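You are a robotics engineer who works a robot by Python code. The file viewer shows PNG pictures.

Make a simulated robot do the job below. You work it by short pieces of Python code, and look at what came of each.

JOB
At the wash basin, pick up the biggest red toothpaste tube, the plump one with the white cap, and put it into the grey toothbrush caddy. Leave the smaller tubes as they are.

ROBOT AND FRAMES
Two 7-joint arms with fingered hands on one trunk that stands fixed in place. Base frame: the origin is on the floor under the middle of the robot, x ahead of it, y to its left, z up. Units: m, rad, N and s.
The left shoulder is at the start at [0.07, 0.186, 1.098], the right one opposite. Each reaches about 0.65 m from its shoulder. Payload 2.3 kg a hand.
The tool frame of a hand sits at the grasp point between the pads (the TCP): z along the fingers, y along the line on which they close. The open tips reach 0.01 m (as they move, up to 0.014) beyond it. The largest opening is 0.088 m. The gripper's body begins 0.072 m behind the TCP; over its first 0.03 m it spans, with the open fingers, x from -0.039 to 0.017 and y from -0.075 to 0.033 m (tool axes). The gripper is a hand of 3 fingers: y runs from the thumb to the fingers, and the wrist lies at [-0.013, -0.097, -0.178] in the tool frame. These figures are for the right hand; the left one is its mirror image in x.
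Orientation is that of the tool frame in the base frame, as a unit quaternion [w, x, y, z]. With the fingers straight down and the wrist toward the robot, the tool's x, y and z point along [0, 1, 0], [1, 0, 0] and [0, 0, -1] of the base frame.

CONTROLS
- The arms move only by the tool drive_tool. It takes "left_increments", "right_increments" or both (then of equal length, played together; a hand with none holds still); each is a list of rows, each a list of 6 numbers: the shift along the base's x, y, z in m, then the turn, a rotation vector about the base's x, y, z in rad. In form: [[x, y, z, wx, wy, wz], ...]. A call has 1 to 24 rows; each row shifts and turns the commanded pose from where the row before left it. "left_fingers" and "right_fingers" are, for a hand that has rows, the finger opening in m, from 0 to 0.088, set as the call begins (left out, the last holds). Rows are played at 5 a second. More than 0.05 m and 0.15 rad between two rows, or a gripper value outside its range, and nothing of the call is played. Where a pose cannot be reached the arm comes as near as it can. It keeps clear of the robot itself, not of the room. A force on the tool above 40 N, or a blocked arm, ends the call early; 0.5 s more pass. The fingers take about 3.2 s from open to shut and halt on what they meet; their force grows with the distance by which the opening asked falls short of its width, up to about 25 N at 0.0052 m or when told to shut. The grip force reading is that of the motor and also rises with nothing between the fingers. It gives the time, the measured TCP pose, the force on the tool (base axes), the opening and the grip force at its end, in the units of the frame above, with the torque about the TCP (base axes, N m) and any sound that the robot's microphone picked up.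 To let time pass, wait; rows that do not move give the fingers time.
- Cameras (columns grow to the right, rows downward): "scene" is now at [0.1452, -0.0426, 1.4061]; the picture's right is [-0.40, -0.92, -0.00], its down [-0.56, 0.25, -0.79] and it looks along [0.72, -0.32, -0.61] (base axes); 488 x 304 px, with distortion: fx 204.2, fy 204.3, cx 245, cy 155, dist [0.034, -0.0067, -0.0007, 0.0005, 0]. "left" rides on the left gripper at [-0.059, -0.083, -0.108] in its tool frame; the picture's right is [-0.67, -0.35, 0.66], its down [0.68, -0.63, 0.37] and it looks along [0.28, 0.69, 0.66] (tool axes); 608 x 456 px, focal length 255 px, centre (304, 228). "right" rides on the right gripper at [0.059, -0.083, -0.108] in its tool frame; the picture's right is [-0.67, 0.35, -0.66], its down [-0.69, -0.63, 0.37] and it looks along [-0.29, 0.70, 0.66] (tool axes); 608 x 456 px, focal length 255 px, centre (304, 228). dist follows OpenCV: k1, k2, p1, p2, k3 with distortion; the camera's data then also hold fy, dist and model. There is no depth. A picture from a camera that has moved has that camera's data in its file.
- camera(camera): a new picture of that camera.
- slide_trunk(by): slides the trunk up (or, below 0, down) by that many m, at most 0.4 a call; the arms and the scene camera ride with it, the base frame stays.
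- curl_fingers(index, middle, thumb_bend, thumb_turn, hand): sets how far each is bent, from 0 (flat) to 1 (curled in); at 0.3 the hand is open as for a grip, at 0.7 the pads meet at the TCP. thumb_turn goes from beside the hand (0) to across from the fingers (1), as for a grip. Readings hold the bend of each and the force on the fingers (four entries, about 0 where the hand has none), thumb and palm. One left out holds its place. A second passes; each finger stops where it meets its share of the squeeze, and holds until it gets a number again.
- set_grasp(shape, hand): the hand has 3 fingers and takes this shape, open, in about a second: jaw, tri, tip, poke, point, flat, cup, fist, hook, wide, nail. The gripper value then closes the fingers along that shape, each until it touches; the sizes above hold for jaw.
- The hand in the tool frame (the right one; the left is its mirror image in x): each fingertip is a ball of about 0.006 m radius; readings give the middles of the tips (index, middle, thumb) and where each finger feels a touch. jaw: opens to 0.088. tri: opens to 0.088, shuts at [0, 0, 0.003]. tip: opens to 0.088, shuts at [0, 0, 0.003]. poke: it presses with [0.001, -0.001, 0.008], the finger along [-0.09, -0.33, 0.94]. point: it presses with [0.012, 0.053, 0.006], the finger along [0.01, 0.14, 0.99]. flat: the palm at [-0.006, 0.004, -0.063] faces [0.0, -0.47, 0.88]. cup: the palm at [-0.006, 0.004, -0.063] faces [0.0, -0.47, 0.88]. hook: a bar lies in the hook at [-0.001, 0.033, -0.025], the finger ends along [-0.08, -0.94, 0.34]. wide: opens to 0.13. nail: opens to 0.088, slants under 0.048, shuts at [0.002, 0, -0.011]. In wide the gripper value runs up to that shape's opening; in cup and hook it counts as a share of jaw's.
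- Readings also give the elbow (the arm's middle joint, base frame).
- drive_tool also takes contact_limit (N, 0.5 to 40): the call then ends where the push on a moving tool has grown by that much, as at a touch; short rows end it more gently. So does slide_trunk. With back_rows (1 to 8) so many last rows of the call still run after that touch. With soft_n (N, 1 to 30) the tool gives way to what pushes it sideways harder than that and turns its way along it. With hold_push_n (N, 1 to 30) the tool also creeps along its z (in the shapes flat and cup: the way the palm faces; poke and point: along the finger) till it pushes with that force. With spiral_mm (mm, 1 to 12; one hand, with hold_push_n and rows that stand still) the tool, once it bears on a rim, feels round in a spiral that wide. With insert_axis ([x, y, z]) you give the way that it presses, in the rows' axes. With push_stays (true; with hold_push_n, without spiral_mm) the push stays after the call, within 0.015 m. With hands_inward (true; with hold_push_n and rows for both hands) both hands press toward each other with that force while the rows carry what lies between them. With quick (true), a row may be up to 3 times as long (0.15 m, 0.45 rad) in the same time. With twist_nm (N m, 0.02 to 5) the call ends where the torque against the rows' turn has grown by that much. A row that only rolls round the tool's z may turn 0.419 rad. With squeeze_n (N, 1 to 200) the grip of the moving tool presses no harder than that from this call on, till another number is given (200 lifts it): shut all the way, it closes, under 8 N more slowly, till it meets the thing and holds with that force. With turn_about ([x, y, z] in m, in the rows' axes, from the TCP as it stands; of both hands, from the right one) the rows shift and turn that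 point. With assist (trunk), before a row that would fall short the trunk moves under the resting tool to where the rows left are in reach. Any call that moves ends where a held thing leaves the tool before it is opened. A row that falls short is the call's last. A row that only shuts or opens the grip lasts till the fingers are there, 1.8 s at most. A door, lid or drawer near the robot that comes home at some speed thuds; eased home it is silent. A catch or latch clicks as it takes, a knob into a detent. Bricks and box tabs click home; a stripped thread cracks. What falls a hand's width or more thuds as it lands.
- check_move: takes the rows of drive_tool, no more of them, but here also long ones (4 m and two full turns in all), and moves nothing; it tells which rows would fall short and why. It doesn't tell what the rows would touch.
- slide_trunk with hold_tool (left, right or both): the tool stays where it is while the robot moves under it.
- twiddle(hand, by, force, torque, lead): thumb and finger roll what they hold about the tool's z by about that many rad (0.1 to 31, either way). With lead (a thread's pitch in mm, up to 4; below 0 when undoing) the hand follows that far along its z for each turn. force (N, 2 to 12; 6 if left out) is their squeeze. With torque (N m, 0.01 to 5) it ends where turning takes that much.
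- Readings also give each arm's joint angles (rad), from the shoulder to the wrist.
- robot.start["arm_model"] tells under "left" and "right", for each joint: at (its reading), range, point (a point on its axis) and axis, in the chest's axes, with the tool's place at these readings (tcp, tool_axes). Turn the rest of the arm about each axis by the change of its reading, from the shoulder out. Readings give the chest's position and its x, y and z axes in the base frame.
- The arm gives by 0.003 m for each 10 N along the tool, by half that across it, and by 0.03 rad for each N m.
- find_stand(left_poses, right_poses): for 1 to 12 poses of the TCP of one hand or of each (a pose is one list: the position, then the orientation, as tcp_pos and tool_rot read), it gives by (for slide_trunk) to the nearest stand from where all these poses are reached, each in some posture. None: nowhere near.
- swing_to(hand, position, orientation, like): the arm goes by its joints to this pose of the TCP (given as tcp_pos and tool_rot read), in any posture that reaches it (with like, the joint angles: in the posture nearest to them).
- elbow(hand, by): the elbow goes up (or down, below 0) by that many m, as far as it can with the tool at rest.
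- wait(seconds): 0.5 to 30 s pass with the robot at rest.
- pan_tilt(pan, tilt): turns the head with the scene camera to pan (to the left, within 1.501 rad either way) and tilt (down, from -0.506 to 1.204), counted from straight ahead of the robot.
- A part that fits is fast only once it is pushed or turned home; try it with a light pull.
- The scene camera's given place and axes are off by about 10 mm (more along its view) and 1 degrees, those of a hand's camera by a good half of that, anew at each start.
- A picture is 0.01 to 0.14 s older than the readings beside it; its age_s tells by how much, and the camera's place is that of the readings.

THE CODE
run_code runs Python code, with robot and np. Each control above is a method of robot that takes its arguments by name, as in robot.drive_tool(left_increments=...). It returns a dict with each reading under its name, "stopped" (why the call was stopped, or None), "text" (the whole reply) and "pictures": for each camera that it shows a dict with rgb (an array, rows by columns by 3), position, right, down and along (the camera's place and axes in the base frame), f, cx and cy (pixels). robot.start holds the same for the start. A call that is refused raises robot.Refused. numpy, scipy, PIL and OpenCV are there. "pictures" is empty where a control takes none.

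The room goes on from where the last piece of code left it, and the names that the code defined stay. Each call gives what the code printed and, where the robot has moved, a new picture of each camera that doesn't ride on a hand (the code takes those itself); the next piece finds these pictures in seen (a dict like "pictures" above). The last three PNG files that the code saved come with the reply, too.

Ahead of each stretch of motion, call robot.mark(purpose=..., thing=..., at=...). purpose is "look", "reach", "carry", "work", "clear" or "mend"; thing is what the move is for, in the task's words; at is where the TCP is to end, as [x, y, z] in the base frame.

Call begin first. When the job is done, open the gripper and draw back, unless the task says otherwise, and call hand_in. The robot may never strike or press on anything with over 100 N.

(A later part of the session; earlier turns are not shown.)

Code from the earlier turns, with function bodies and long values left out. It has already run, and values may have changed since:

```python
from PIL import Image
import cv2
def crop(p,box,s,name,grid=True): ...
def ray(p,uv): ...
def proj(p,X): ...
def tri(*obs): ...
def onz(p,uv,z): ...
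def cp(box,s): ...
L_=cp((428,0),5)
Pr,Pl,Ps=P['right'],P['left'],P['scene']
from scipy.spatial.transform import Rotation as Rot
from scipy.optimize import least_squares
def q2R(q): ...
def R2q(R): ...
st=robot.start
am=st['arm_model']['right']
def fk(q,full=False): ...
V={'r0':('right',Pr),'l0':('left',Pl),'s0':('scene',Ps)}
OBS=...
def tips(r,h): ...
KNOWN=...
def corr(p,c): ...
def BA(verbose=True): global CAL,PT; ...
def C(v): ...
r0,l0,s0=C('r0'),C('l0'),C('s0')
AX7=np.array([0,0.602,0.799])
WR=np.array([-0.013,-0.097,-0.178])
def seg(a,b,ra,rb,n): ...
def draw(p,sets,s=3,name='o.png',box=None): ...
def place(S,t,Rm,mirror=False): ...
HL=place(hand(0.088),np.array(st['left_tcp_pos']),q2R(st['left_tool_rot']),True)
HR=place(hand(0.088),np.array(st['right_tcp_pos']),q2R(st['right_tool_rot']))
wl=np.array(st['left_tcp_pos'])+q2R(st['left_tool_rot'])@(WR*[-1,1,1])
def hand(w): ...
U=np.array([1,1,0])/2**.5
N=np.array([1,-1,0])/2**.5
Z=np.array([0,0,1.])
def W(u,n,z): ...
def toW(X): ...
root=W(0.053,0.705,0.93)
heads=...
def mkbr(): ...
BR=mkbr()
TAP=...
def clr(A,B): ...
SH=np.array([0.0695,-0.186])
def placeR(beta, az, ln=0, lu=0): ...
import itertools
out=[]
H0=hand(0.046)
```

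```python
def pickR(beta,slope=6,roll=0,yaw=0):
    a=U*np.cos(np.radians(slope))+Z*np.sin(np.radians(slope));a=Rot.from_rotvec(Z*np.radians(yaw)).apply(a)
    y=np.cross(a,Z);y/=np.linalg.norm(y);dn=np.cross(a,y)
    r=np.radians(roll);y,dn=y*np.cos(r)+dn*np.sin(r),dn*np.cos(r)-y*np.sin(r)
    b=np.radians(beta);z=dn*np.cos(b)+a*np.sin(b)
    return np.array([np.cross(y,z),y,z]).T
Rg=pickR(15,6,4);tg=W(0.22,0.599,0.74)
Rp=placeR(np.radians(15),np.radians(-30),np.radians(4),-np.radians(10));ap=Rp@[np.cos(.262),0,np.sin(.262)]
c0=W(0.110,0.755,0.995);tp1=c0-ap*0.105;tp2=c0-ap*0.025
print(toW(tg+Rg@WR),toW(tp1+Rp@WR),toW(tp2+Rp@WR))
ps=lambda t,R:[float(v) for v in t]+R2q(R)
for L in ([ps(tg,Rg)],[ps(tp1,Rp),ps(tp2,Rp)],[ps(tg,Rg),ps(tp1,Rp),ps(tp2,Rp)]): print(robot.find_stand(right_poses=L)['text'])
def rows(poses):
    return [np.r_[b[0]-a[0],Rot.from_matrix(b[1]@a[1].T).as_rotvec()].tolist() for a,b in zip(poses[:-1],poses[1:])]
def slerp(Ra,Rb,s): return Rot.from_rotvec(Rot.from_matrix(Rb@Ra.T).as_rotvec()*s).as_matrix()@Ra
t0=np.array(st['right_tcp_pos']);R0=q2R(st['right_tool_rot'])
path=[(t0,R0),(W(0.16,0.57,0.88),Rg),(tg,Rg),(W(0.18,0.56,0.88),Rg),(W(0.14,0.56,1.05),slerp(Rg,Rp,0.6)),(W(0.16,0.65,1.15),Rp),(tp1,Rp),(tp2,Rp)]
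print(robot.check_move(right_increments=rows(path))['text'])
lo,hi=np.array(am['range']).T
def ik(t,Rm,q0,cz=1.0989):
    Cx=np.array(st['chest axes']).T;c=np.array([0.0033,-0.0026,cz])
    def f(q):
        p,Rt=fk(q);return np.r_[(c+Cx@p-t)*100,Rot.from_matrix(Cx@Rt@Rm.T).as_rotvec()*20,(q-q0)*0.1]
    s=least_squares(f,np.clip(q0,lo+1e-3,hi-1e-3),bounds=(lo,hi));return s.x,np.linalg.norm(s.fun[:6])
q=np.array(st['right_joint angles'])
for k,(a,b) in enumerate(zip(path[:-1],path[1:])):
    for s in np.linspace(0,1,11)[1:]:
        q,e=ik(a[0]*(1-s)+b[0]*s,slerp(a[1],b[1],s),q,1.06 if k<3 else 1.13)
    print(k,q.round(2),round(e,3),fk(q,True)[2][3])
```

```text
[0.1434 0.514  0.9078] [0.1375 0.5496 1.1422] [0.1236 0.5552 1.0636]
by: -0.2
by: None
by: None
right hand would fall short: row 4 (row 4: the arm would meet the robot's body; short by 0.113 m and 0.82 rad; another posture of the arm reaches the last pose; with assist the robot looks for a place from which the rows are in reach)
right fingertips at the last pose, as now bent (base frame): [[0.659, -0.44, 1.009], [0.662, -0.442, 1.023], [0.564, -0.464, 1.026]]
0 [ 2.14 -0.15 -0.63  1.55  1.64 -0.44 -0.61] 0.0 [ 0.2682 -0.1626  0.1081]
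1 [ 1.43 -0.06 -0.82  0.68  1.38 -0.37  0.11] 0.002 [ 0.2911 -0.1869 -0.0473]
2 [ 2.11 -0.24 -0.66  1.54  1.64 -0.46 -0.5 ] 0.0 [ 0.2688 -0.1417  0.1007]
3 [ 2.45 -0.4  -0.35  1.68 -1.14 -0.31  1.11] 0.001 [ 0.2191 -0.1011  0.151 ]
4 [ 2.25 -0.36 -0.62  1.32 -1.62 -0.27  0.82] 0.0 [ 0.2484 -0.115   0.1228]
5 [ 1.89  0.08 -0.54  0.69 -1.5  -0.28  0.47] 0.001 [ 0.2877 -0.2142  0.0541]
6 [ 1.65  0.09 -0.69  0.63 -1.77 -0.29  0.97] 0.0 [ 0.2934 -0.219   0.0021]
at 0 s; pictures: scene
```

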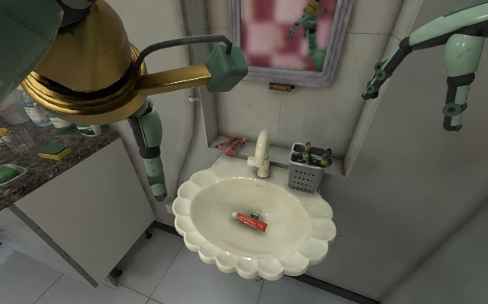

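```python
from scipy.interpolate import CubicSpline,PchipInterpolator
def spline(keys,n,Ra,Rb):
    K=np.array(keys,float);d=np.r_[0,np.cumsum(np.linalg.norm(np.diff(K*[1,1,1,0.3],axis=0),axis=1))]
    f=PchipInterpolator(d,K);return [(W(*k[:3]),slerp(Ra,Rb,k[3])) for k in f(np.linspace(0,d[-1],n+1))]
def tubeS(beta,d=0.088):
    a=np.array([np.cos(beta),0,np.sin(beta)]);S=seg(a*(d-0.011),a*0.0,0.015,0.016,6)
    for y in(-0.014,0,0.014):S+=seg(a*-0.012+[0,y,0],a*(d-0.133+0.005)+[0,y,0],0.008,0.007,3)
    return np.array(S)
CAD=[]
for z in (0.99,0.96,0.93,0.9):
    cs=[W(0.024,0.679,z),W(0.135,0.679,z),W(0.135,0.787,z),W(0.024,0.787,z)]
    for i in range(4):CAD+=seg(cs[i],cs[(i+1)%4],0.004,0.004,12)
CAD+=seg(W(0.0795,0.679,.99),W(0.0795,0.787,.99),0.003,0.003,12)+seg(W(0.024,0.733,.99),W(0.135,0.733,.99),0.003,0.003,12)
CAD=np.array(CAD)
RIM=np.array([np.r_[W(0.223+(0.205+e)*np.cos(t),0.565+(0.155+e*0.6)*np.sin(t),0.85+e*0.2),0.01] for t in np.linspace(0,6.283,90) for e in (0,0.03,0.06)])
def report(path,S):
    for t,Rm in path:
        H=place(S,t,Rm);w=t+Rm@WR
        print(toW(t).round(3),'wr',toW(w).round(3),np.linalg.norm(w[:2]-SH).round(3),[round(clr(H,O)[0],3).item() for O in (BR,TAP,CAD,RIM)])
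print(np.linalg.norm(Rot.from_matrix(Rp@Rg.T).as_rotvec()))
car=spline([[*toW(tg),0],[0.205,0.595,0.81,0.0],[0.15,0.575,0.93,0.35],[0.135,0.575,1.05,0.75],[0.14,0.63,1.125,0.97],[0.137,0.70,1.125,1],[*toW(tp1),1]],18,Rg,Rp)
report(car,np.r_[hand(0.036),tubeS(0.262)])
path=[(t0,R0),(W(0.16,0.57,0.88),Rg)]+car+[(tp2,Rp)]
print(robot.check_move(right_increments=rows(path))['text'])
```

```text
2.1029114633632444
[0.22  0.599 0.74 ] wr [0.143 0.514 0.908] 0.403 [0.162, 0.098, 0.097, 0.057]
[0.213 0.597 0.777] wr [0.136 0.512 0.945] 0.397 [0.145, 0.087, 0.075, 0.068]
[0.205 0.595 0.811] wr [0.128 0.51  0.978] 0.391 [0.129, 0.074, 0.055, 0.068]
[0.194 0.591 0.839] wr [0.123 0.503 1.008] 0.382 [0.117, 0.066, 0.051, 0.072]
[0.18  0.585 0.865] wr [0.123 0.491 1.036] 0.372 [0.103, 0.049, 0.056, 0.08]
[0.166 0.58  0.889] wr [0.128 0.474 1.059] 0.361 [0.094, 0.038, 0.061, 0.087]
[0.155 0.576 0.913] wr [0.135 0.458 1.077] 0.352 [0.089, 0.033, 0.067, 0.103]
[0.148 0.575 0.939] wr [0.142 0.445 1.095] 0.347 [0.086, 0.033, 0.07, 0.121]
[0.144 0.575 0.964] wr [0.148 0.433 1.11 ] 0.342 [0.077, 0.032, 0.07, 0.132]
[0.14  0.575 0.99 ] wr [0.153 0.421 1.122] 0.337 [0.066, 0.034, 0.071, 0.137]
[0.137 0.575 1.016] wr [0.156 0.41  1.133] 0.331 [0.065, 0.04, 0.078, 0.144]
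[0.135 0.575 1.041] wr [0.157 0.4   1.142] 0.325 [0.074, 0.047, 0.092, 0.153]
[0.136 0.578 1.068] wr [0.157 0.395 1.152] 0.321 [0.075, 0.054, 0.09, 0.165]
[0.138 0.594 1.099] wr [0.156 0.403 1.166] 0.326 [0.064, 0.055, 0.075, 0.176]
[0.14  0.617 1.121] wr [0.153 0.422 1.175] 0.337 [0.039, 0.057, 0.062, 0.184]
[0.14  0.644 1.125] wr [0.151 0.447 1.173] 0.354 [0.017, 0.047, 0.048, 0.18]
[0.138 0.683 1.125] wr [0.148 0.485 1.17 ] 0.381 [0.016, 0.038, 0.041, 0.169]
[0.135 0.717 1.121] wr [0.144 0.519 1.165] 0.407 [0.018, 0.033, 0.038, 0.159]
[0.128 0.748 1.098] wr [0.137 0.55  1.142] 0.429 [0.036, 0.023, 0.02, 0.136]
right hand would fall short: row 9 (row 9: the arm would meet the robot's body; short by 0.019 m and 0.122 rad; another posture of the arm reaches the last pose; with assist the robot looks for a place from which the rows are in reach)
right fingertips at the last pose, as now bent (base frame): [[0.659, -0.44, 1.009], [0.662, -0.441, 1.023], [0.564, -0.464, 1.026]]
at 0 s; pictures: scene
```

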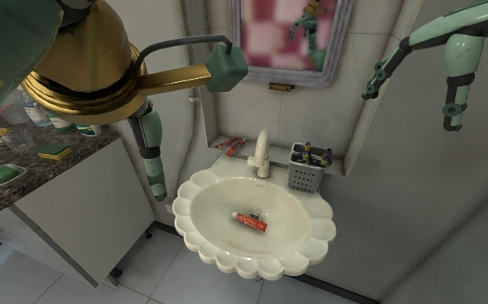

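```python
variants={
'a':[[*toW(tg),0],[0.195,0.597,0.81,0.0],[0.125,0.59,0.93,0.3],[0.115,0.595,1.05,0.7],[0.135,0.64,1.135,0.95],[0.137,0.70,1.13,1],[*toW(tp1),1]],
'b':[[*toW(tg),0],[0.195,0.597,0.81,0.05],[0.12,0.59,0.93,0.45],[0.11,0.595,1.05,0.8],[0.135,0.64,1.135,0.97],[0.137,0.70,1.13,1],[*toW(tp1),1]],
'c':[[*toW(tg),0],[0.19,0.597,0.81,0.0],[0.10,0.59,0.93,0.15],[0.09,0.595,1.05,0.55],[0.13,0.64,1.14,0.92],[0.137,0.70,1.13,1],[*toW(tp1),1]]}
for k,v in variants.items():
    car=spline(v,20,Rg,Rp)
    path=[(t0,R0),(W(0.16,0.57,0.88),Rg)]+car+[(tp2,Rp)]
    print(k,robot.check_move(right_increments=rows(path))['text'])
    S=np.r_[hand(0.036),tubeS(0.262)]
    print([round(min(clr(place(S,t,Rm),O)[0] for t,Rm in car[:-1]),3) for O in (BR,TAP,CAD,RIM)])
app=spline([[*toW(t0),0],[0.085,0.53,1.08,0.55],[0.16,0.585,0.89,0.97],[*toW(tg-Rg[:,2]*0.07),1]],14,R0,Rg)
report(app,hand(0.088))
print(robot.check_move(right_increments=rows(app+[(tg,Rg),(tg-Z*0.015,Rg)]))['text'])
```

```text
a right hand would fall short: row 11 (row 11: the arm would meet the robot's body; short by 0.011 m and 0.087 rad; another posture of the arm reaches the last pose; with assist the robot looks for a place from which the rows are in reach)
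right fingertips at the last pose, as now bent (base frame): [[0.659, -0.44, 1.009], [0.662, -0.442, 1.023], [0.565, -0.464, 1.026]]
[np.float64(0.012), np.float64(0.032), np.float64(0.038), np.float64(0.057)]
b every row is in reach
right fingertips at the last pose, as now bent (base frame): [[0.659, -0.44, 1.009], [0.662, -0.442, 1.023], [0.564, -0.464, 1.026]]
[np.float64(0.011), np.float64(0.032), np.float64(0.037), np.float64(0.057)]
c right hand would fall short: row 13 (row 13: the arm would meet the robot's body; short by 0.021 m and 0.157 rad; another posture of the arm reaches the last pose; with assist the robot looks for a place from which the rows are in reach)
right fingertips at the last pose, as now bent (base frame): [[0.659, -0.44, 1.009], [0.662, -0.442, 1.023], [0.564, -0.464, 1.026]]
[np.float64(0.012), np.float64(0.032), np.float64(0.037), np.float64(0.047)]
[-0.012  0.455  1.288] wr [-0.09   0.396  1.465] 0.215 [0.272, 0.316, 0.336, 0.408]
[0.004 0.468 1.257] wr [-0.075  0.406  1.433] 0.225 [0.238, 0.281, 0.303, 0.377]
[0.019 0.48  1.225] wr [-0.061  0.416  1.401] 0.236 [0.205, 0.247, 0.269, 0.344]
[0.034 0.491 1.193] wr [-0.046  0.425  1.368] 0.247 [0.173, 0.213, 0.235, 0.312]
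[0.049 0.503 1.161] wr [-0.031  0.435  1.335] 0.259 [0.143, 0.18, 0.201, 0.28]
[0.064 0.514 1.129] wr [-0.017  0.444  1.301] 0.271 [0.114, 0.149, 0.168, 0.249]
[0.078 0.525 1.095] wr [-0.002  0.453  1.267] 0.283 [0.086, 0.12, 0.135, 0.22]
[0.093 0.536 1.062] wr [0.012 0.461 1.233] 0.296 [0.067, 0.096, 0.105, 0.193]
[0.106 0.546 1.029] wr [0.026 0.469 1.199] 0.308 [0.057, 0.078, 0.079, 0.165]
[0.119 0.556 0.995] wr [0.04  0.477 1.164] 0.321 [0.054, 0.064, 0.062, 0.139]
[0.133 0.566 0.96 ] wr [0.054 0.485 1.129] 0.333 [0.059, 0.059, 0.053, 0.112]
[0.146 0.576 0.924] wr [0.069 0.493 1.092] 0.347 [0.066, 0.057, 0.044, 0.084]
[0.161 0.586 0.887] wr [0.084 0.501 1.055] 0.362 [0.079, 0.059, 0.037, 0.061]
[0.178 0.595 0.847] wr [0.101 0.51  1.015] 0.377 [0.102, 0.071, 0.04, 0.052]
[0.195 0.604 0.805] wr [0.118 0.519 0.973] 0.393 [0.12, 0.072, 0.048, 0.05]
right hand would fall short: row 16 (row 16: the arm is stretched; short by 0.016 m and 0.0 rad; the last pose is in reach with the trunk moved by -0.15 m; with assist the robot looks for a place from which the rows are in reach)
right fingertips at the last pose, as now bent (base frame): [[0.616, -0.297, 0.722], [0.608, -0.307, 0.716], [0.543, -0.231, 0.728]]
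at 0 s; pictures: scene
```

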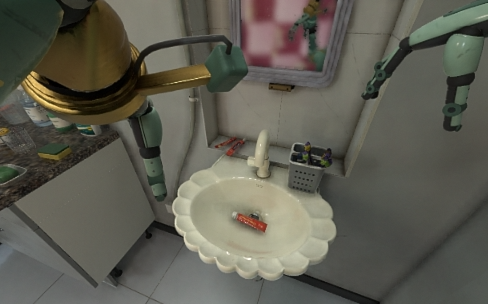

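```python
def cur(r): return np.array(r['right_tcp_pos']),q2R(r['right_tool_rot'])
def show(r):
    print('stopped',r['stopped'],'t',r['t'],'W',toW(r['right_tcp_pos']))
    for k in ['right_tcp_pos','right_wrist_force','right_moment','right_gripper_width','right_grasp_force','right_finger forces','right_fingertips','right_joint angles','right_elbow','chest position']: print(' ',k,r.get(k))
def snap(i,cams=('right','scene')):
    for c in cams: V[c[0]+str(i)]=(c,robot.camera(camera=c)['pictures'][c])
app=spline([[*toW(t0),0],[0.075,0.52,1.12,0.5],[0.15,0.578,0.96,0.92],[0.19,0.598,0.885,1]],12,R0,Rg)
report(app,hand(0.07))
robot.mark(purpose='reach',thing='biggest red toothpaste tube',at=tg.tolist())
r=robot.drive_tool(right_increments=rows(app[:6]),right_fingers=0.064)
print(r['text'])
snap(1);r1=r
Image.fromarray(V['r1'][1]['rgb']).resize((1216,912),Image.BICUBIC).save('r.png')
```

```text
[-0.012  0.455  1.288] wr [-0.09   0.396  1.465] 0.215 [0.276, 0.323, 0.34, 0.407]
[0.005 0.468 1.257] wr [-0.074  0.406  1.433] 0.225 [0.242, 0.287, 0.306, 0.376]
[0.021 0.48  1.226] wr [-0.059  0.416  1.401] 0.236 [0.209, 0.252, 0.273, 0.344]
[0.038 0.492 1.194] wr [-0.043  0.425  1.368] 0.248 [0.177, 0.217, 0.239, 0.312]
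[0.054 0.504 1.162] wr [-0.026  0.435  1.335] 0.261 [0.147, 0.183, 0.205, 0.282]
[0.07  0.516 1.13 ] wr [-0.01   0.445  1.302] 0.274 [0.119, 0.151, 0.172, 0.253]
[0.086 0.529 1.097] wr [0.006 0.455 1.269] 0.288 [0.091, 0.121, 0.14, 0.226]
[0.101 0.541 1.065] wr [0.021 0.465 1.235] 0.302 [0.07, 0.095, 0.109, 0.2]
[0.116 0.554 1.032] wr [0.037 0.475 1.202] 0.317 [0.055, 0.073, 0.081, 0.175]
[0.132 0.566 0.998] wr [0.053 0.484 1.167] 0.333 [0.05, 0.056, 0.062, 0.148]
[0.149 0.577 0.963] wr [0.071 0.494 1.131] 0.349 [0.049, 0.045, 0.049, 0.118]
[0.168 0.588 0.925] wr [0.091 0.504 1.093] 0.367 [0.063, 0.037, 0.04, 0.089]
[0.19  0.598 0.885] wr [0.113 0.513 1.053] 0.386 [0.087, 0.038, 0.04, 0.066]
t: 2.4
left_tcp_pos: [0.3995, -0.0295, 1.2362]
left_tool_rot: [-0.001, 0.707, 0.707, 0.0]
left_wrist_force: [1.0, -0.1, 0.5]
left_moment: [0.02, 0.0, 0.0]
left_gripper_width: 0.0875
left_grasp_force: 0.0
left_shape: jaw
left_bend: [0.3, 0.3, 0.3, 0.97]
left_finger forces: [0.0, 0.1, 0.1, 0.0, 0.0, 0.0]
left_fingertips: [[-0.0056, 0.0488, 0.0023], [0.0087, 0.0495, 0.0036], [0.0, -0.0502, 0.0017]]
left_joint angles: [2.555, -0.25, 1.445, 0.471, 1.906, 1.768, -2.409]
left_elbow: [0.1913, 0.1058, 1.276]
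right_tcp_pos: [0.4129, -0.3151, 1.1281]
right_tool_rot: [-0.049, 0.822, 0.562, 0.074]
right_wrist_force: [0.0, -0.4, 0.0]
right_moment: [-0.02, 0.0, 0.02]
right_gripper_width: 0.0649
right_grasp_force: 0.0
right_shape: jaw
right_bend: [0.41, 0.41, 0.4, 0.99]
right_finger forces: [0.0, 0.1, 0.0, 0.0, 0.0, 0.0]
right_fingertips: [[0.0056, 0.0376, 0.0038], [-0.0086, 0.0381, 0.0027], [-0.0002, -0.0374, 0.003]]
right_joint angles: [2.676, -0.278, -1.061, 1.63, 1.105, -1.115, -0.745]
right_elbow: [0.1826, -0.1402, 1.2924]
right joints allow a turn about the tool's z of: [0.0, -1.571]
trunk travel left (down, up): [-0.656, 0.184]
chest position: [0.0046, -0.0013, 1.0998]
chest axes: [[1.0, 0.0, -0.0041], [0.0, 1.0, 0.0017], [0.0041, -0.0017, 1.0]]
head pan, tilt: [-0.412, 0.656]
at 2 s; pictures: scene, r.png
```

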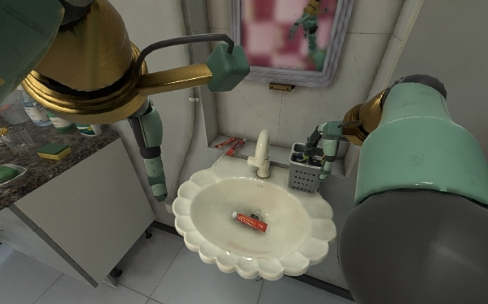

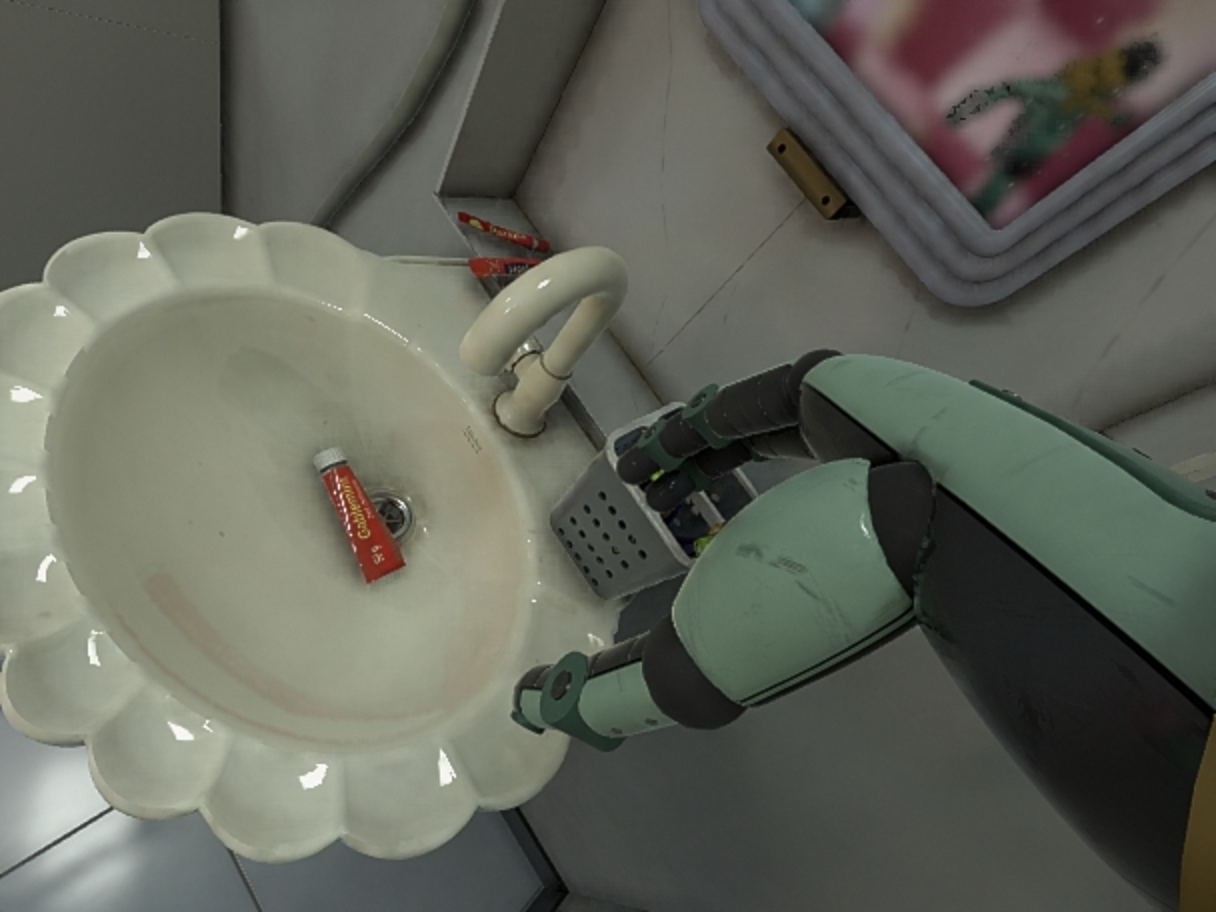

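```python
def cropm(v,box,s,name,gamma=1.0,marks=True):
    p=C(v);im=Image.fromarray(p['rgb']).crop(box);a=np.array(im.resize((im.width*s,im.height*s),Image.BICUBIC))
    a=((a/255.)**gamma*255).astype(np.uint8)
    if marks:
      for n,X in PT.items():
        if (X-p['position'])@p['along']<0.02: continue
        x,y=((proj(p,X)-box[:2]+0.5)*s)
        if 0<x<a.shape[1] and 0<y<a.shape[0]:
            cv2.circle(a,(int(x),int(y)),1,(0,255,255),-1);cv2.putText(a,n,(int(x)+8,int(y)-8),0,0.4,(0,255,255),1);print(n,int(x),int(y),end='; ')
    print()
    Image.fromarray(a).save(name)
cropm('r1',(140,190,340,310),7,'a.png');cropm('r1',(200,50,440,230),5,'b.png');cropm('s1',(280,110,360,200),12,'c.png')
```

```text
crimpF 308 708; crimpB 443 642; capC 172 268; speck 159 140; logo 677 203; h11 1133 395; h21 1080 443; h31 1031 485; h41 988 523; h22 1113 491; h42 1017 567; h15 1275 601; h45 1105 700; gb 1399 266; 
logo 184 845; nicheF 94 231; nicheB 286 235; screw 962 105; yb 805 835; gb 699 890; 
h11 202 736; h21 189 803; h31 177 866; h41 166 925; h22 238 814; h42 212 937; h15 405 780; h45 350 971; yb 344 394; gb 307 503;
at 2 s; pictures: a.png, b.png, c.png
```

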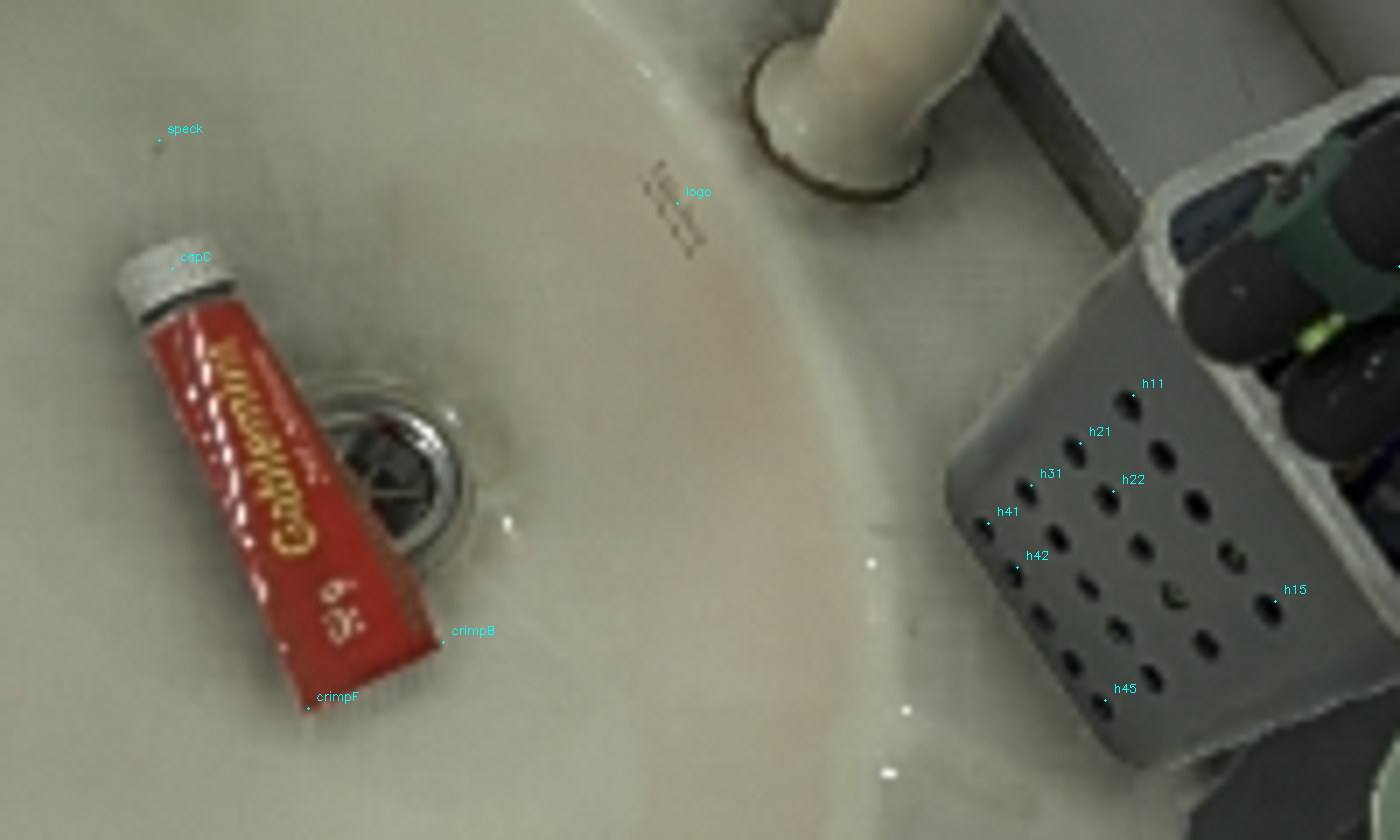

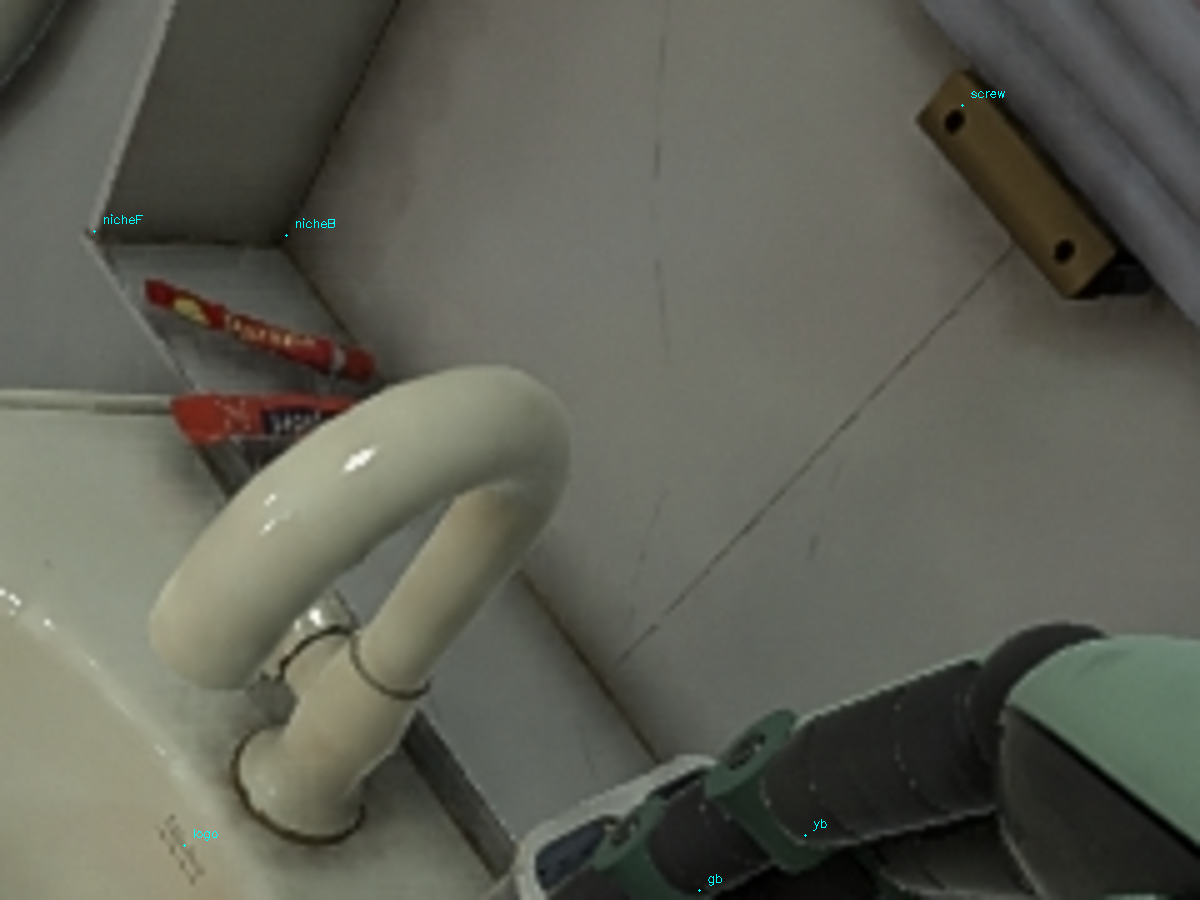

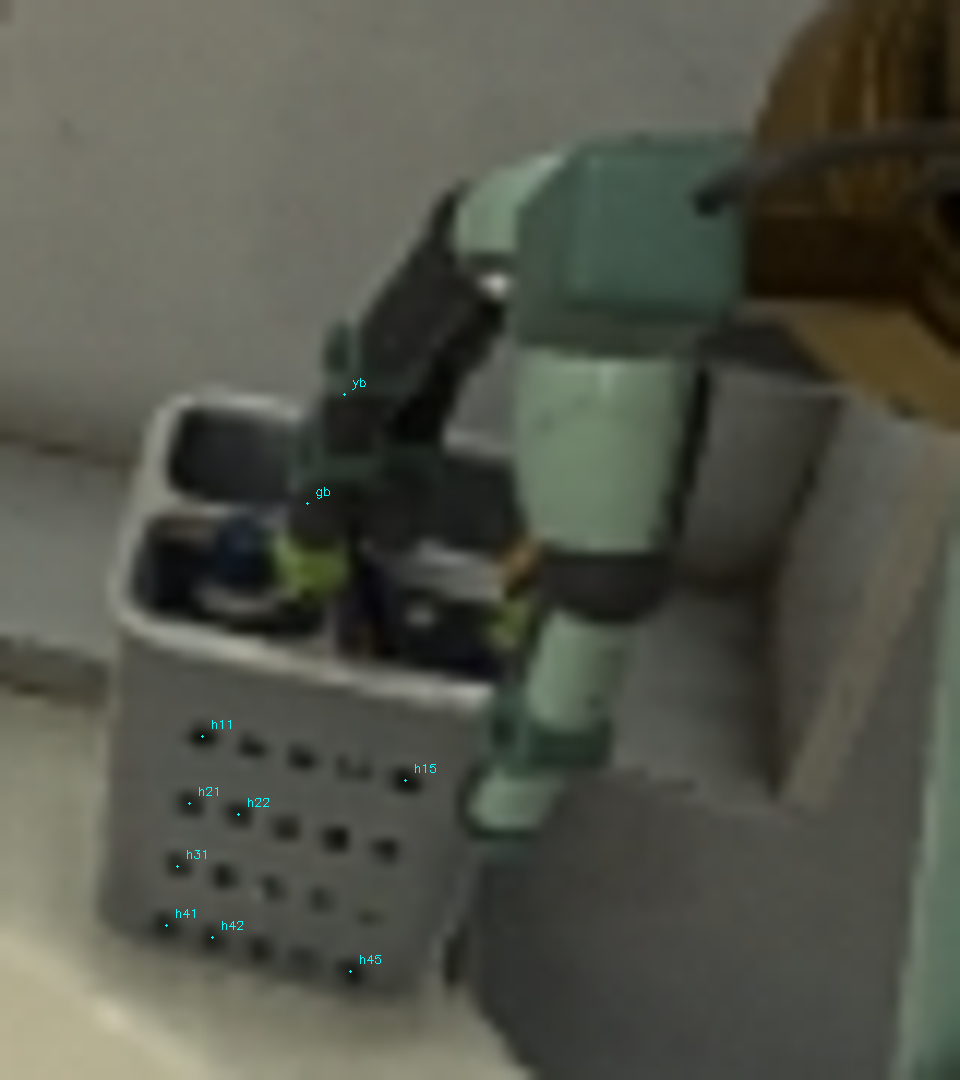

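```python
def add(v,f,**k):
    for n,xy in k.items(): OBS.setdefault(n,{})[v]=f(*xy)
A=cp((140,190),7);B=cp((200,50),5);Cc=cp((280,110),12)
add('r1',A,crimpF=(304,715),crimpB=(440,647),capC=(175,277),speck=(157,149),logo=(673,209),h11=(1128,405),h21=(1074,451),h31=(1026,492),h41=(984,529),h22=(1107,498),h42=(1012,574),h15=(1269,609),h45=(1102,708))
add('r1',B,nicheF=(89,237),nicheB=(283,243),screw=(954,121))
t1=tips(r1,'right')
KNOWN+=[('r1',t1[0],A(1235,311),1.5),('r1',t1[1],A(1335,408),1.5),('s1',t1[0],Cc(322,512),1.0),('s1',t1[2],Cc(502,800),1.0)]
BA(False);print(CAL);print({n:toW(X) for n,X in PT.items()})
r=robot.drive_tool(right_increments=rows(app[5:]))
show(r);snap(2);r2=r
Image.fromarray(V['r2'][1]['rgb']).resize((1216,912),Image.BICUBIC).save('r.png')
```

```text
{'scene': array([-0.0064, -0.0118,  0.0318,  0.0104,  0.0177,  0.0191]), 'left': array([-0.0001, -0.0084, -0.0073, -0.0056,  0.0065,  0.0035]), 'right': array([-0.0005, -0.0023,  0.0055,  0.0017, -0.0108, -0.0015])}
{'crimpF': array([0.1703, 0.5731, 0.7352]), 'crimpB': array([0.1709, 0.6148, 0.7274]), 'capC': array([0.2952, 0.5975, 0.7487]), 'speck': array([0.3356, 0.6127, 0.7466]), 'speck2': array([0.2593, 0.4935, 0.7539]), 'logo': array([0.2279, 0.6866, 0.8392]), 'h11': array([0.1063, 0.6791, 0.956 ]), 'h21': array([0.1061, 0.6814, 0.9295]), 'h31': array([0.1061, 0.6832, 0.904 ]), 'h41': array([0.1061, 0.6859, 0.8778]), 'h22': array([0.0932, 0.6819, 0.9291]), 'h42': array([0.093 , 0.6866, 0.8764]), 'h15': array([0.054 , 0.6774, 0.958 ]), 'h45': array([0.0541, 0.6852, 0.8784]), 'nicheF': array([0.5016, 0.7972, 0.8795]), 'nicheB': array([0.4992, 0.907 , 0.8823]), 'screw': array([0.2581, 0.8917, 1.143 ]), 'n1': array([0.4741, 0.5283, 0.8576]), 'n2': array([0.4318, 0.4618, 0.8583]), 'n3': array([0.3694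, 0.4151, 0.8649]), 'n4': array([0.3078, 0.3906, 0.8697]), 'n5': array([0.2542, 0.3807, 0.8649]), 'n6': array([0.1996, 0.3814, 0.8637]), 'n7': array([0.1442, 0.3911, 0.8611]), 'n8': array([0.0858, 0.4167, 0.8564]), 'n9': array([0.0285, 0.4603, 0.8593]), 'n10': array([-0.0136,  0.5217,  0.8726]), 'foot': array([1.0586, 0.4441, 0.0047]), 'yb': array([0.0897, 0.6998, 1.0569]), 'gb': array([0.0927, 0.6655, 1.0464])}
stopped None t 4.8 W [0.1903 0.5991 0.8858]
  right_tcp_pos [0.5582, -0.2891, 0.8858]
  right_wrist_force [0.5, 0.6, 0.2]
  right_moment [-0.01, 0.01, 0.01]
  right_gripper_width 0.065
  right_grasp_force 0.0
  right_finger forces [0.1, 0.1, 0.1, 0.0, 0.0, 0.1]
  right_fingertips [[0.0056, 0.0376, 0.0038], [-0.0086, 0.0381, 0.0027], [-0.0002, -0.0374, 0.003]]
  right_joint angles [1.922, -0.138, -0.705, 1.255, 1.534, -0.454, -0.351]
  right_elbow [0.2901, -0.1686, 1.1601]
  chest position [0.0057, -0.002, 1.099]
at 5 s; pictures: scene, r.png
```

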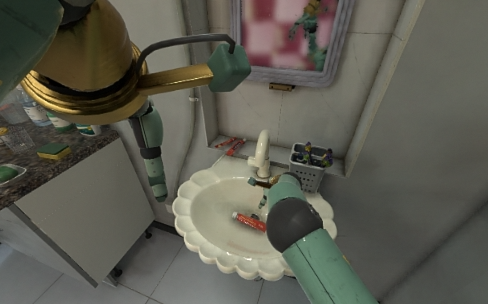

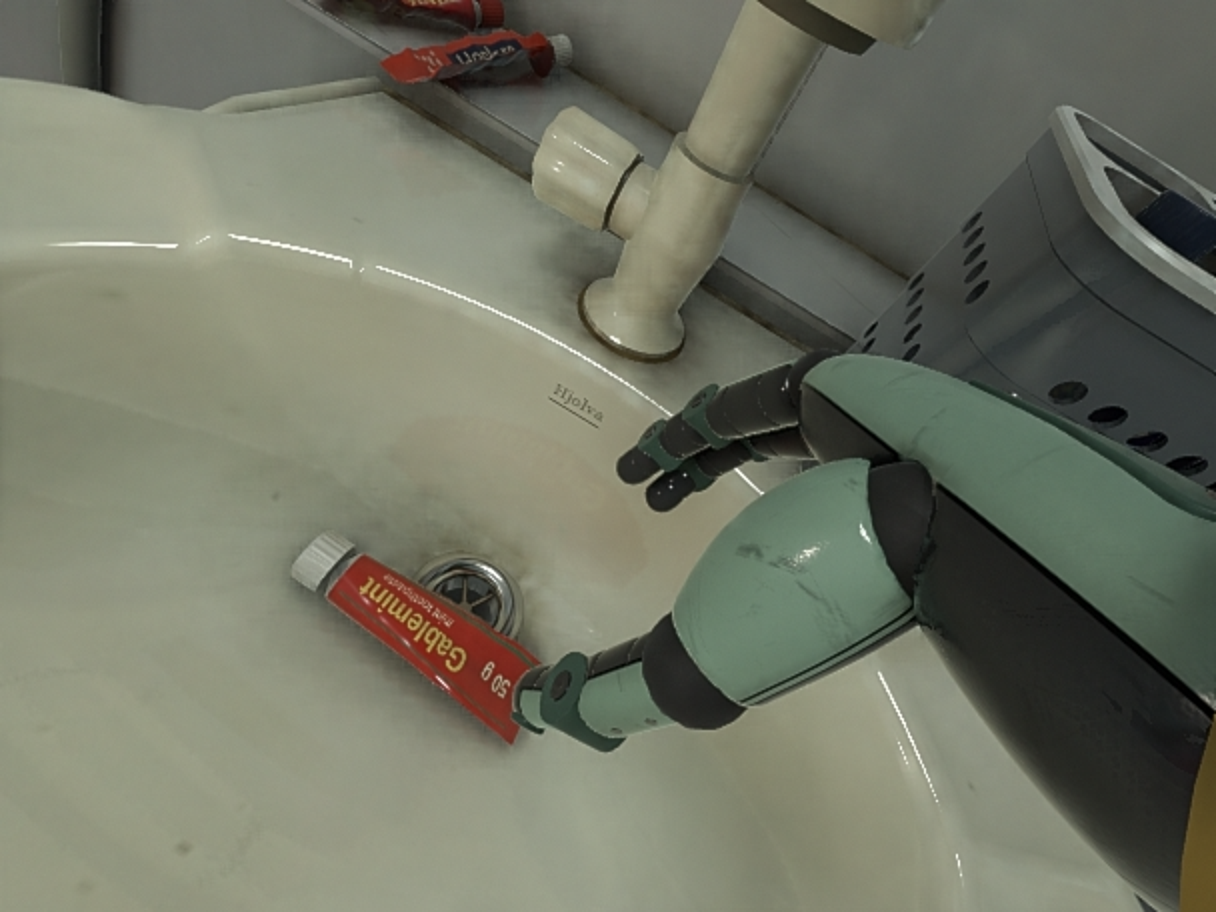

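```python
cropm('r2',(120,185,320,385),6,'a.png');cropm('r2',(440,40,608,250),5,'b.png',0.7);cropm('r0',(165,190,225,265),14,'c.png')
```

```text
crimpF 810 1159; crimpB 918 918; capC 228 592; speck 88 398; logo 1000 124; 
h11 468 793; h21 248 916; h31 87 1008; h22 332 968; 
crimpF 209 924; crimpB 429 925; capC 314 276; speck 372 103;
at 5 s; pictures: a.png, b.png, c.png
```

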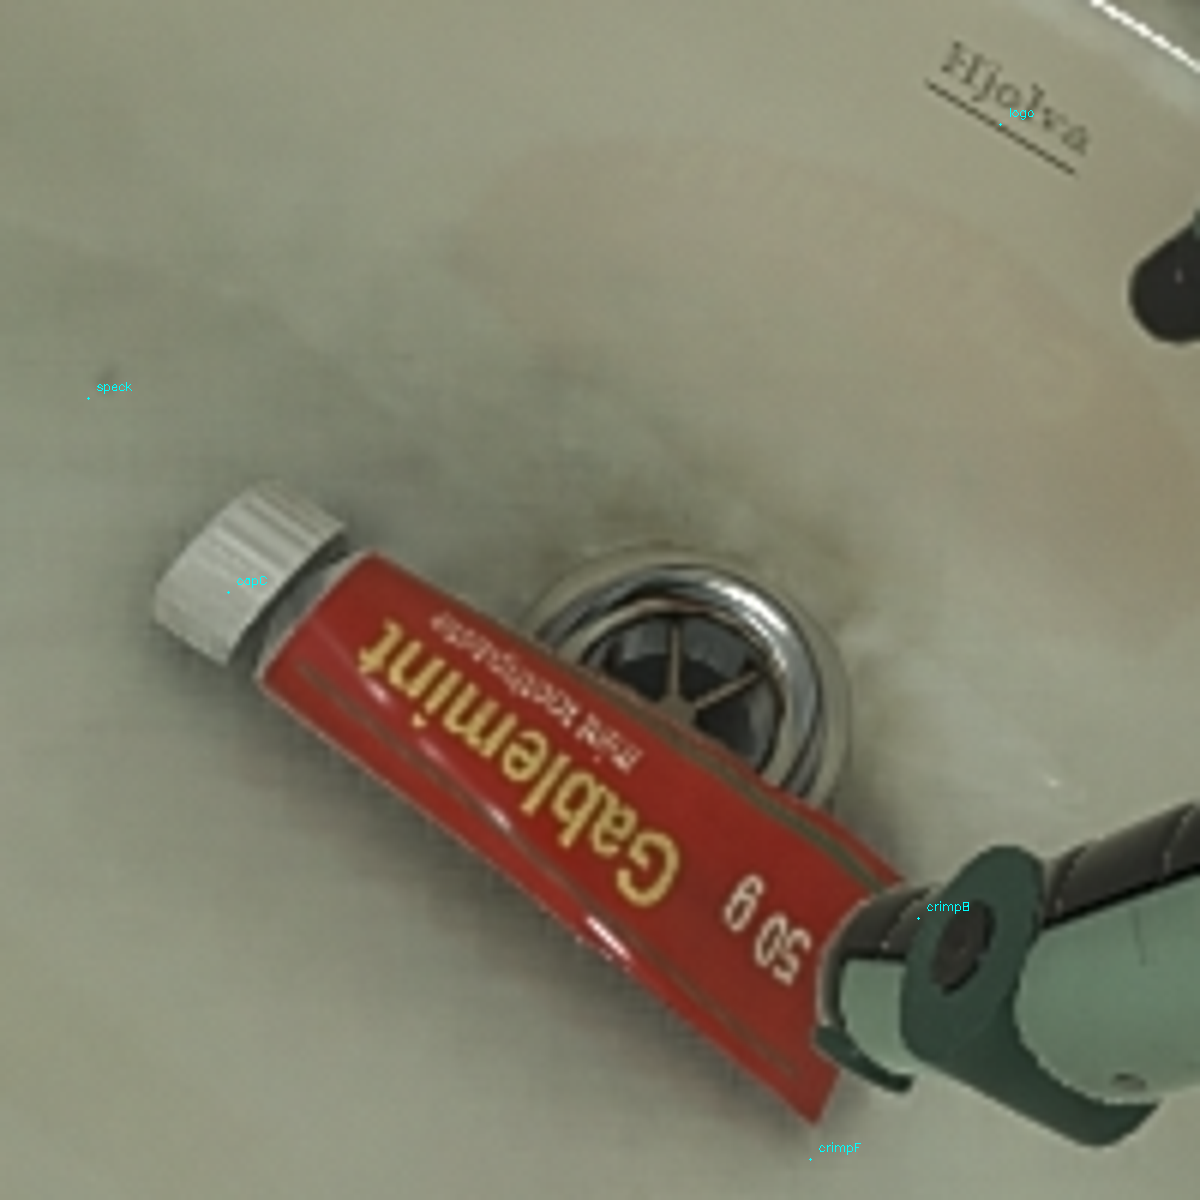

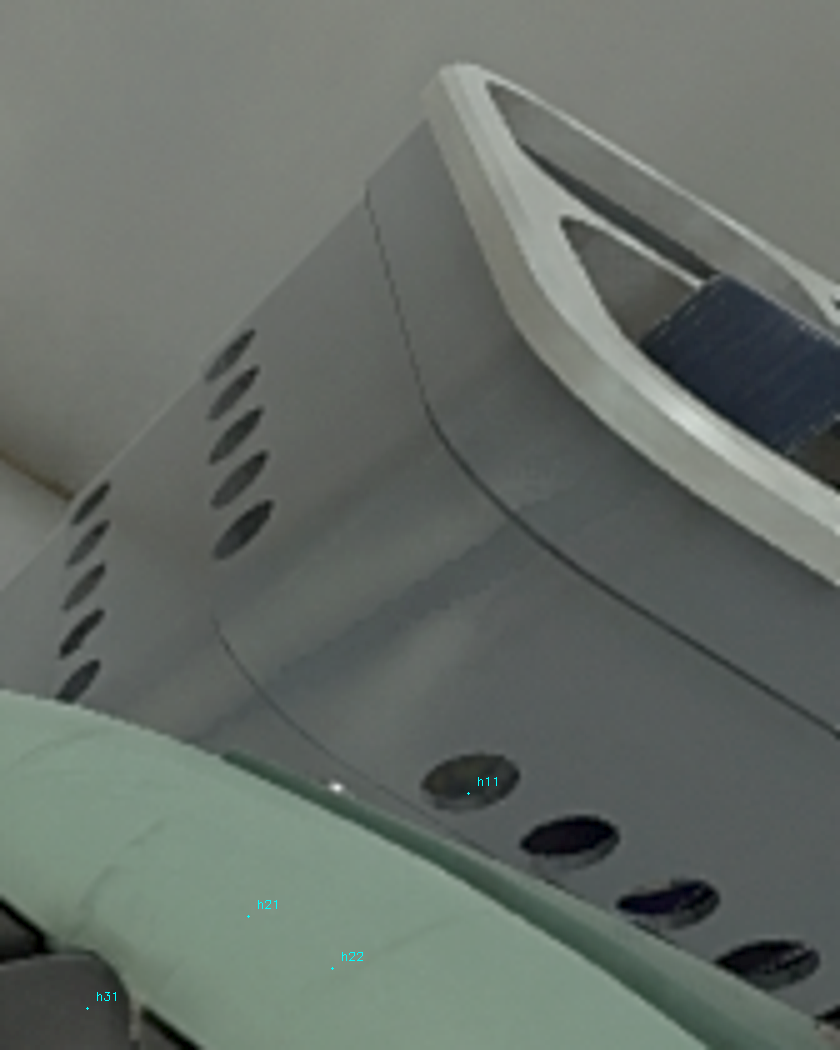

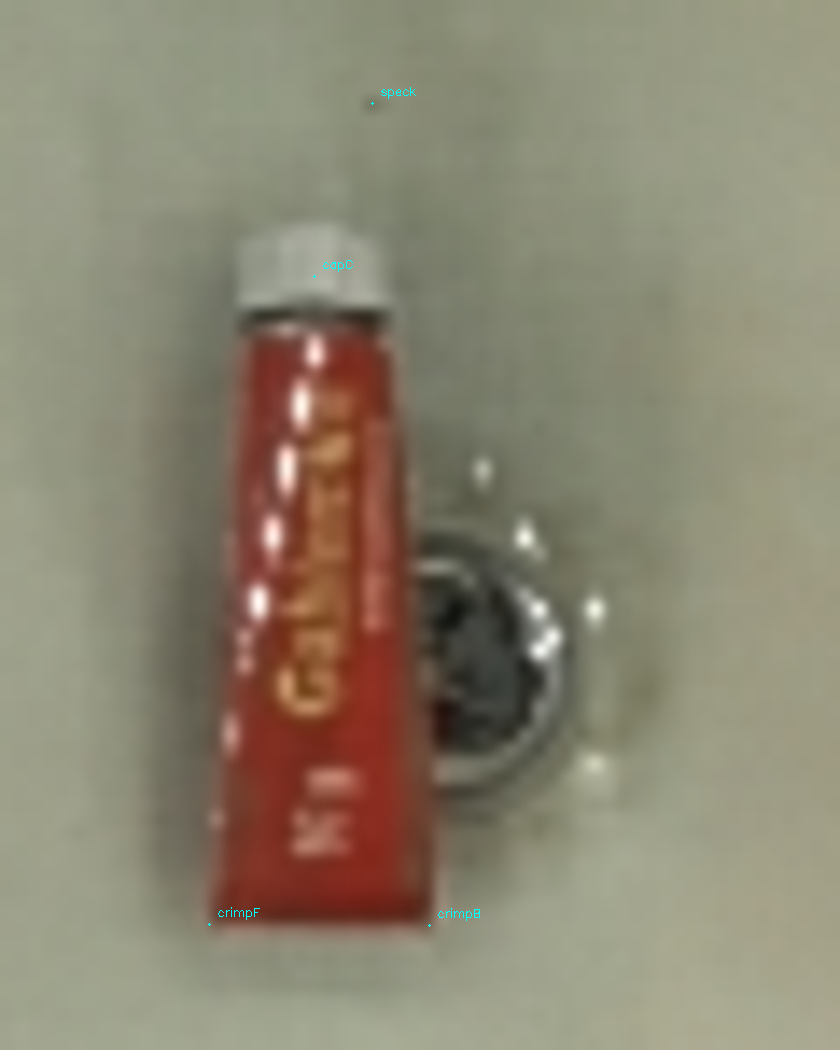

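```python
A2=cp((120,185),6);B2=cp((440,40),5);C0=cp((165,190),14)
add('r2',A2,crimpF=(819,1126),capC=(250,572),speck=(108,376),logo=(1009,109),G=(648,868),g=(741,903),hub=(674,716))
add('r2',B2,h11=(471,781))
OBS['speck2']['r2']=np.array([183/2-.5,848/2-.5])
add('r0',C0,G=(310,693),g=(334,782));add('r1',A,G=(295,538),g=(338,591),hub=(380,490));add('l0',L_,G=(398,1001),g=(447,996))
BA(False);print(CAL)
for n in ['crimpF','crimpB','capC','speck','speck2','G','g','hub','h11','logo']: print(n,toW(PT[n]),{v:(proj(C(v),PT[n])-uv).round(1).tolist() for v,uv in OBS[n].items()})
r=robot.slide_trunk(by=-0.06)
show(r);snap(3);r3=r
cropm('r3',(0,0,608,456),2,'r.png')
```

```text
{'scene': array([-0.0079, -0.0109,  0.0315,  0.0137,  0.0208,  0.021 ]), 'left': array([ 0.0001, -0.0074, -0.0073,  0.0004,  0.0051,  0.004 ]), 'right': array([-0.0017, -0.0019,  0.0044,  0.0021, -0.0049,  0.0006])}
crimpF [0.1709 0.5776 0.7305] {'r0': [0.1, 0.4], 'l0': [0.1, -0.0], 's0': [-0.1, 0.1], 'r1': [1.0, -0.5], 'r2': [-0.4, 0.3]}
crimpB [0.1712 0.6172 0.7265] {'r0': [-0.5, 0.2], 'l0': [0.0, 0.0], 's0': [0.1, -0.1], 'r1': [0.2, -0.3]}
capC [0.297  0.6029 0.7434] {'r0': [0.3, 0.9], 'l0': [-0.1, 0.1], 's0': [0.4, 0.0], 'r1': [0.7, -0.2], 'r2': [-0.5, 0.2]}
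speck [0.3389 0.6192 0.7406] {'r0': [0.1, 0.5], 'l0': [-0.4, -0.2], 'r1': [0.9, -0.5], 'r2': [-0.2, 0.5]}
speck2 [0.2611 0.4968 0.751 ] {'r0': [-0.1, 0.2], 'l0': [-0.2, -0.1], 'r2': [0.0, 0.0]}
G [0.216  0.5975 0.7328] {'r2': [0.0, 0.2], 'r0': [-0.2, 0.1], 'r1': [0.6, -0.2], 'l0': [-0.4, 0.2]}
g [0.1996 0.602  0.7259] {'r2': [-0.2, 0.1], 'r0': [-0.5, 0.5], 'r1': [0.2, -0.5], 'l0': [0.2, -0.2]}
hub [0.2285 0.6321 0.7017] {'r2': [0.3, -0.3], 'r1': [-1.6, 0.2]}
h11 [0.1059 0.6796 0.9573] {'r0': [-0.5, 0.2], 'l0': [-0.1, -0.3], 's0': [0.0, 0.0], 'r1': [0.1, -0.7], 'r2': [-0.0, 0.2]}
logo [0.2277 0.6883 0.8408] {'r0': [-0.3, -0.2], 'l0': [-0.1, -0.4], 's0': [0.1, 0.0], 'r1': [0.3, -0.4], 'r2': [-0.1, 0.3]}
stopped None t 6.1 W [0.1891 0.5986 0.8289]
  right_tcp_pos [0.557, -0.2896, 0.8289]
  right_wrist_force [0.8, -0.5, 1.0]
  right_moment [0.0, -0.01, 0.01]
  right_gripper_width 0.065
  right_grasp_force 0.0
  right_finger forces [0.1, 0.1, 0.1, 0.0, 0.0, 0.0]
  right_fingertips [[0.0056, 0.0376, 0.0038], [-0.0086, 0.0381, 0.0027], [-0.0002, -0.0374, 0.003]]
  right_joint angles [1.923, -0.136, -0.702, 1.258, 1.532, -0.452, -0.353]
  right_elbow [0.2894, -0.1722, 1.1035]
  chest position [0.0052, -0.0033, 1.0389]
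crimpF 543 729; crimpB 581 641; capC 311 503; speck 255 429; speck2 118 857; logo 625 307; h21 1207 298; h31 1088 368; h41 997 419; h42 1027 442; h45 1144 506; G 474 625; g 510 640; hub 481 571;
at 6 s; pictures: scene, r.png
```

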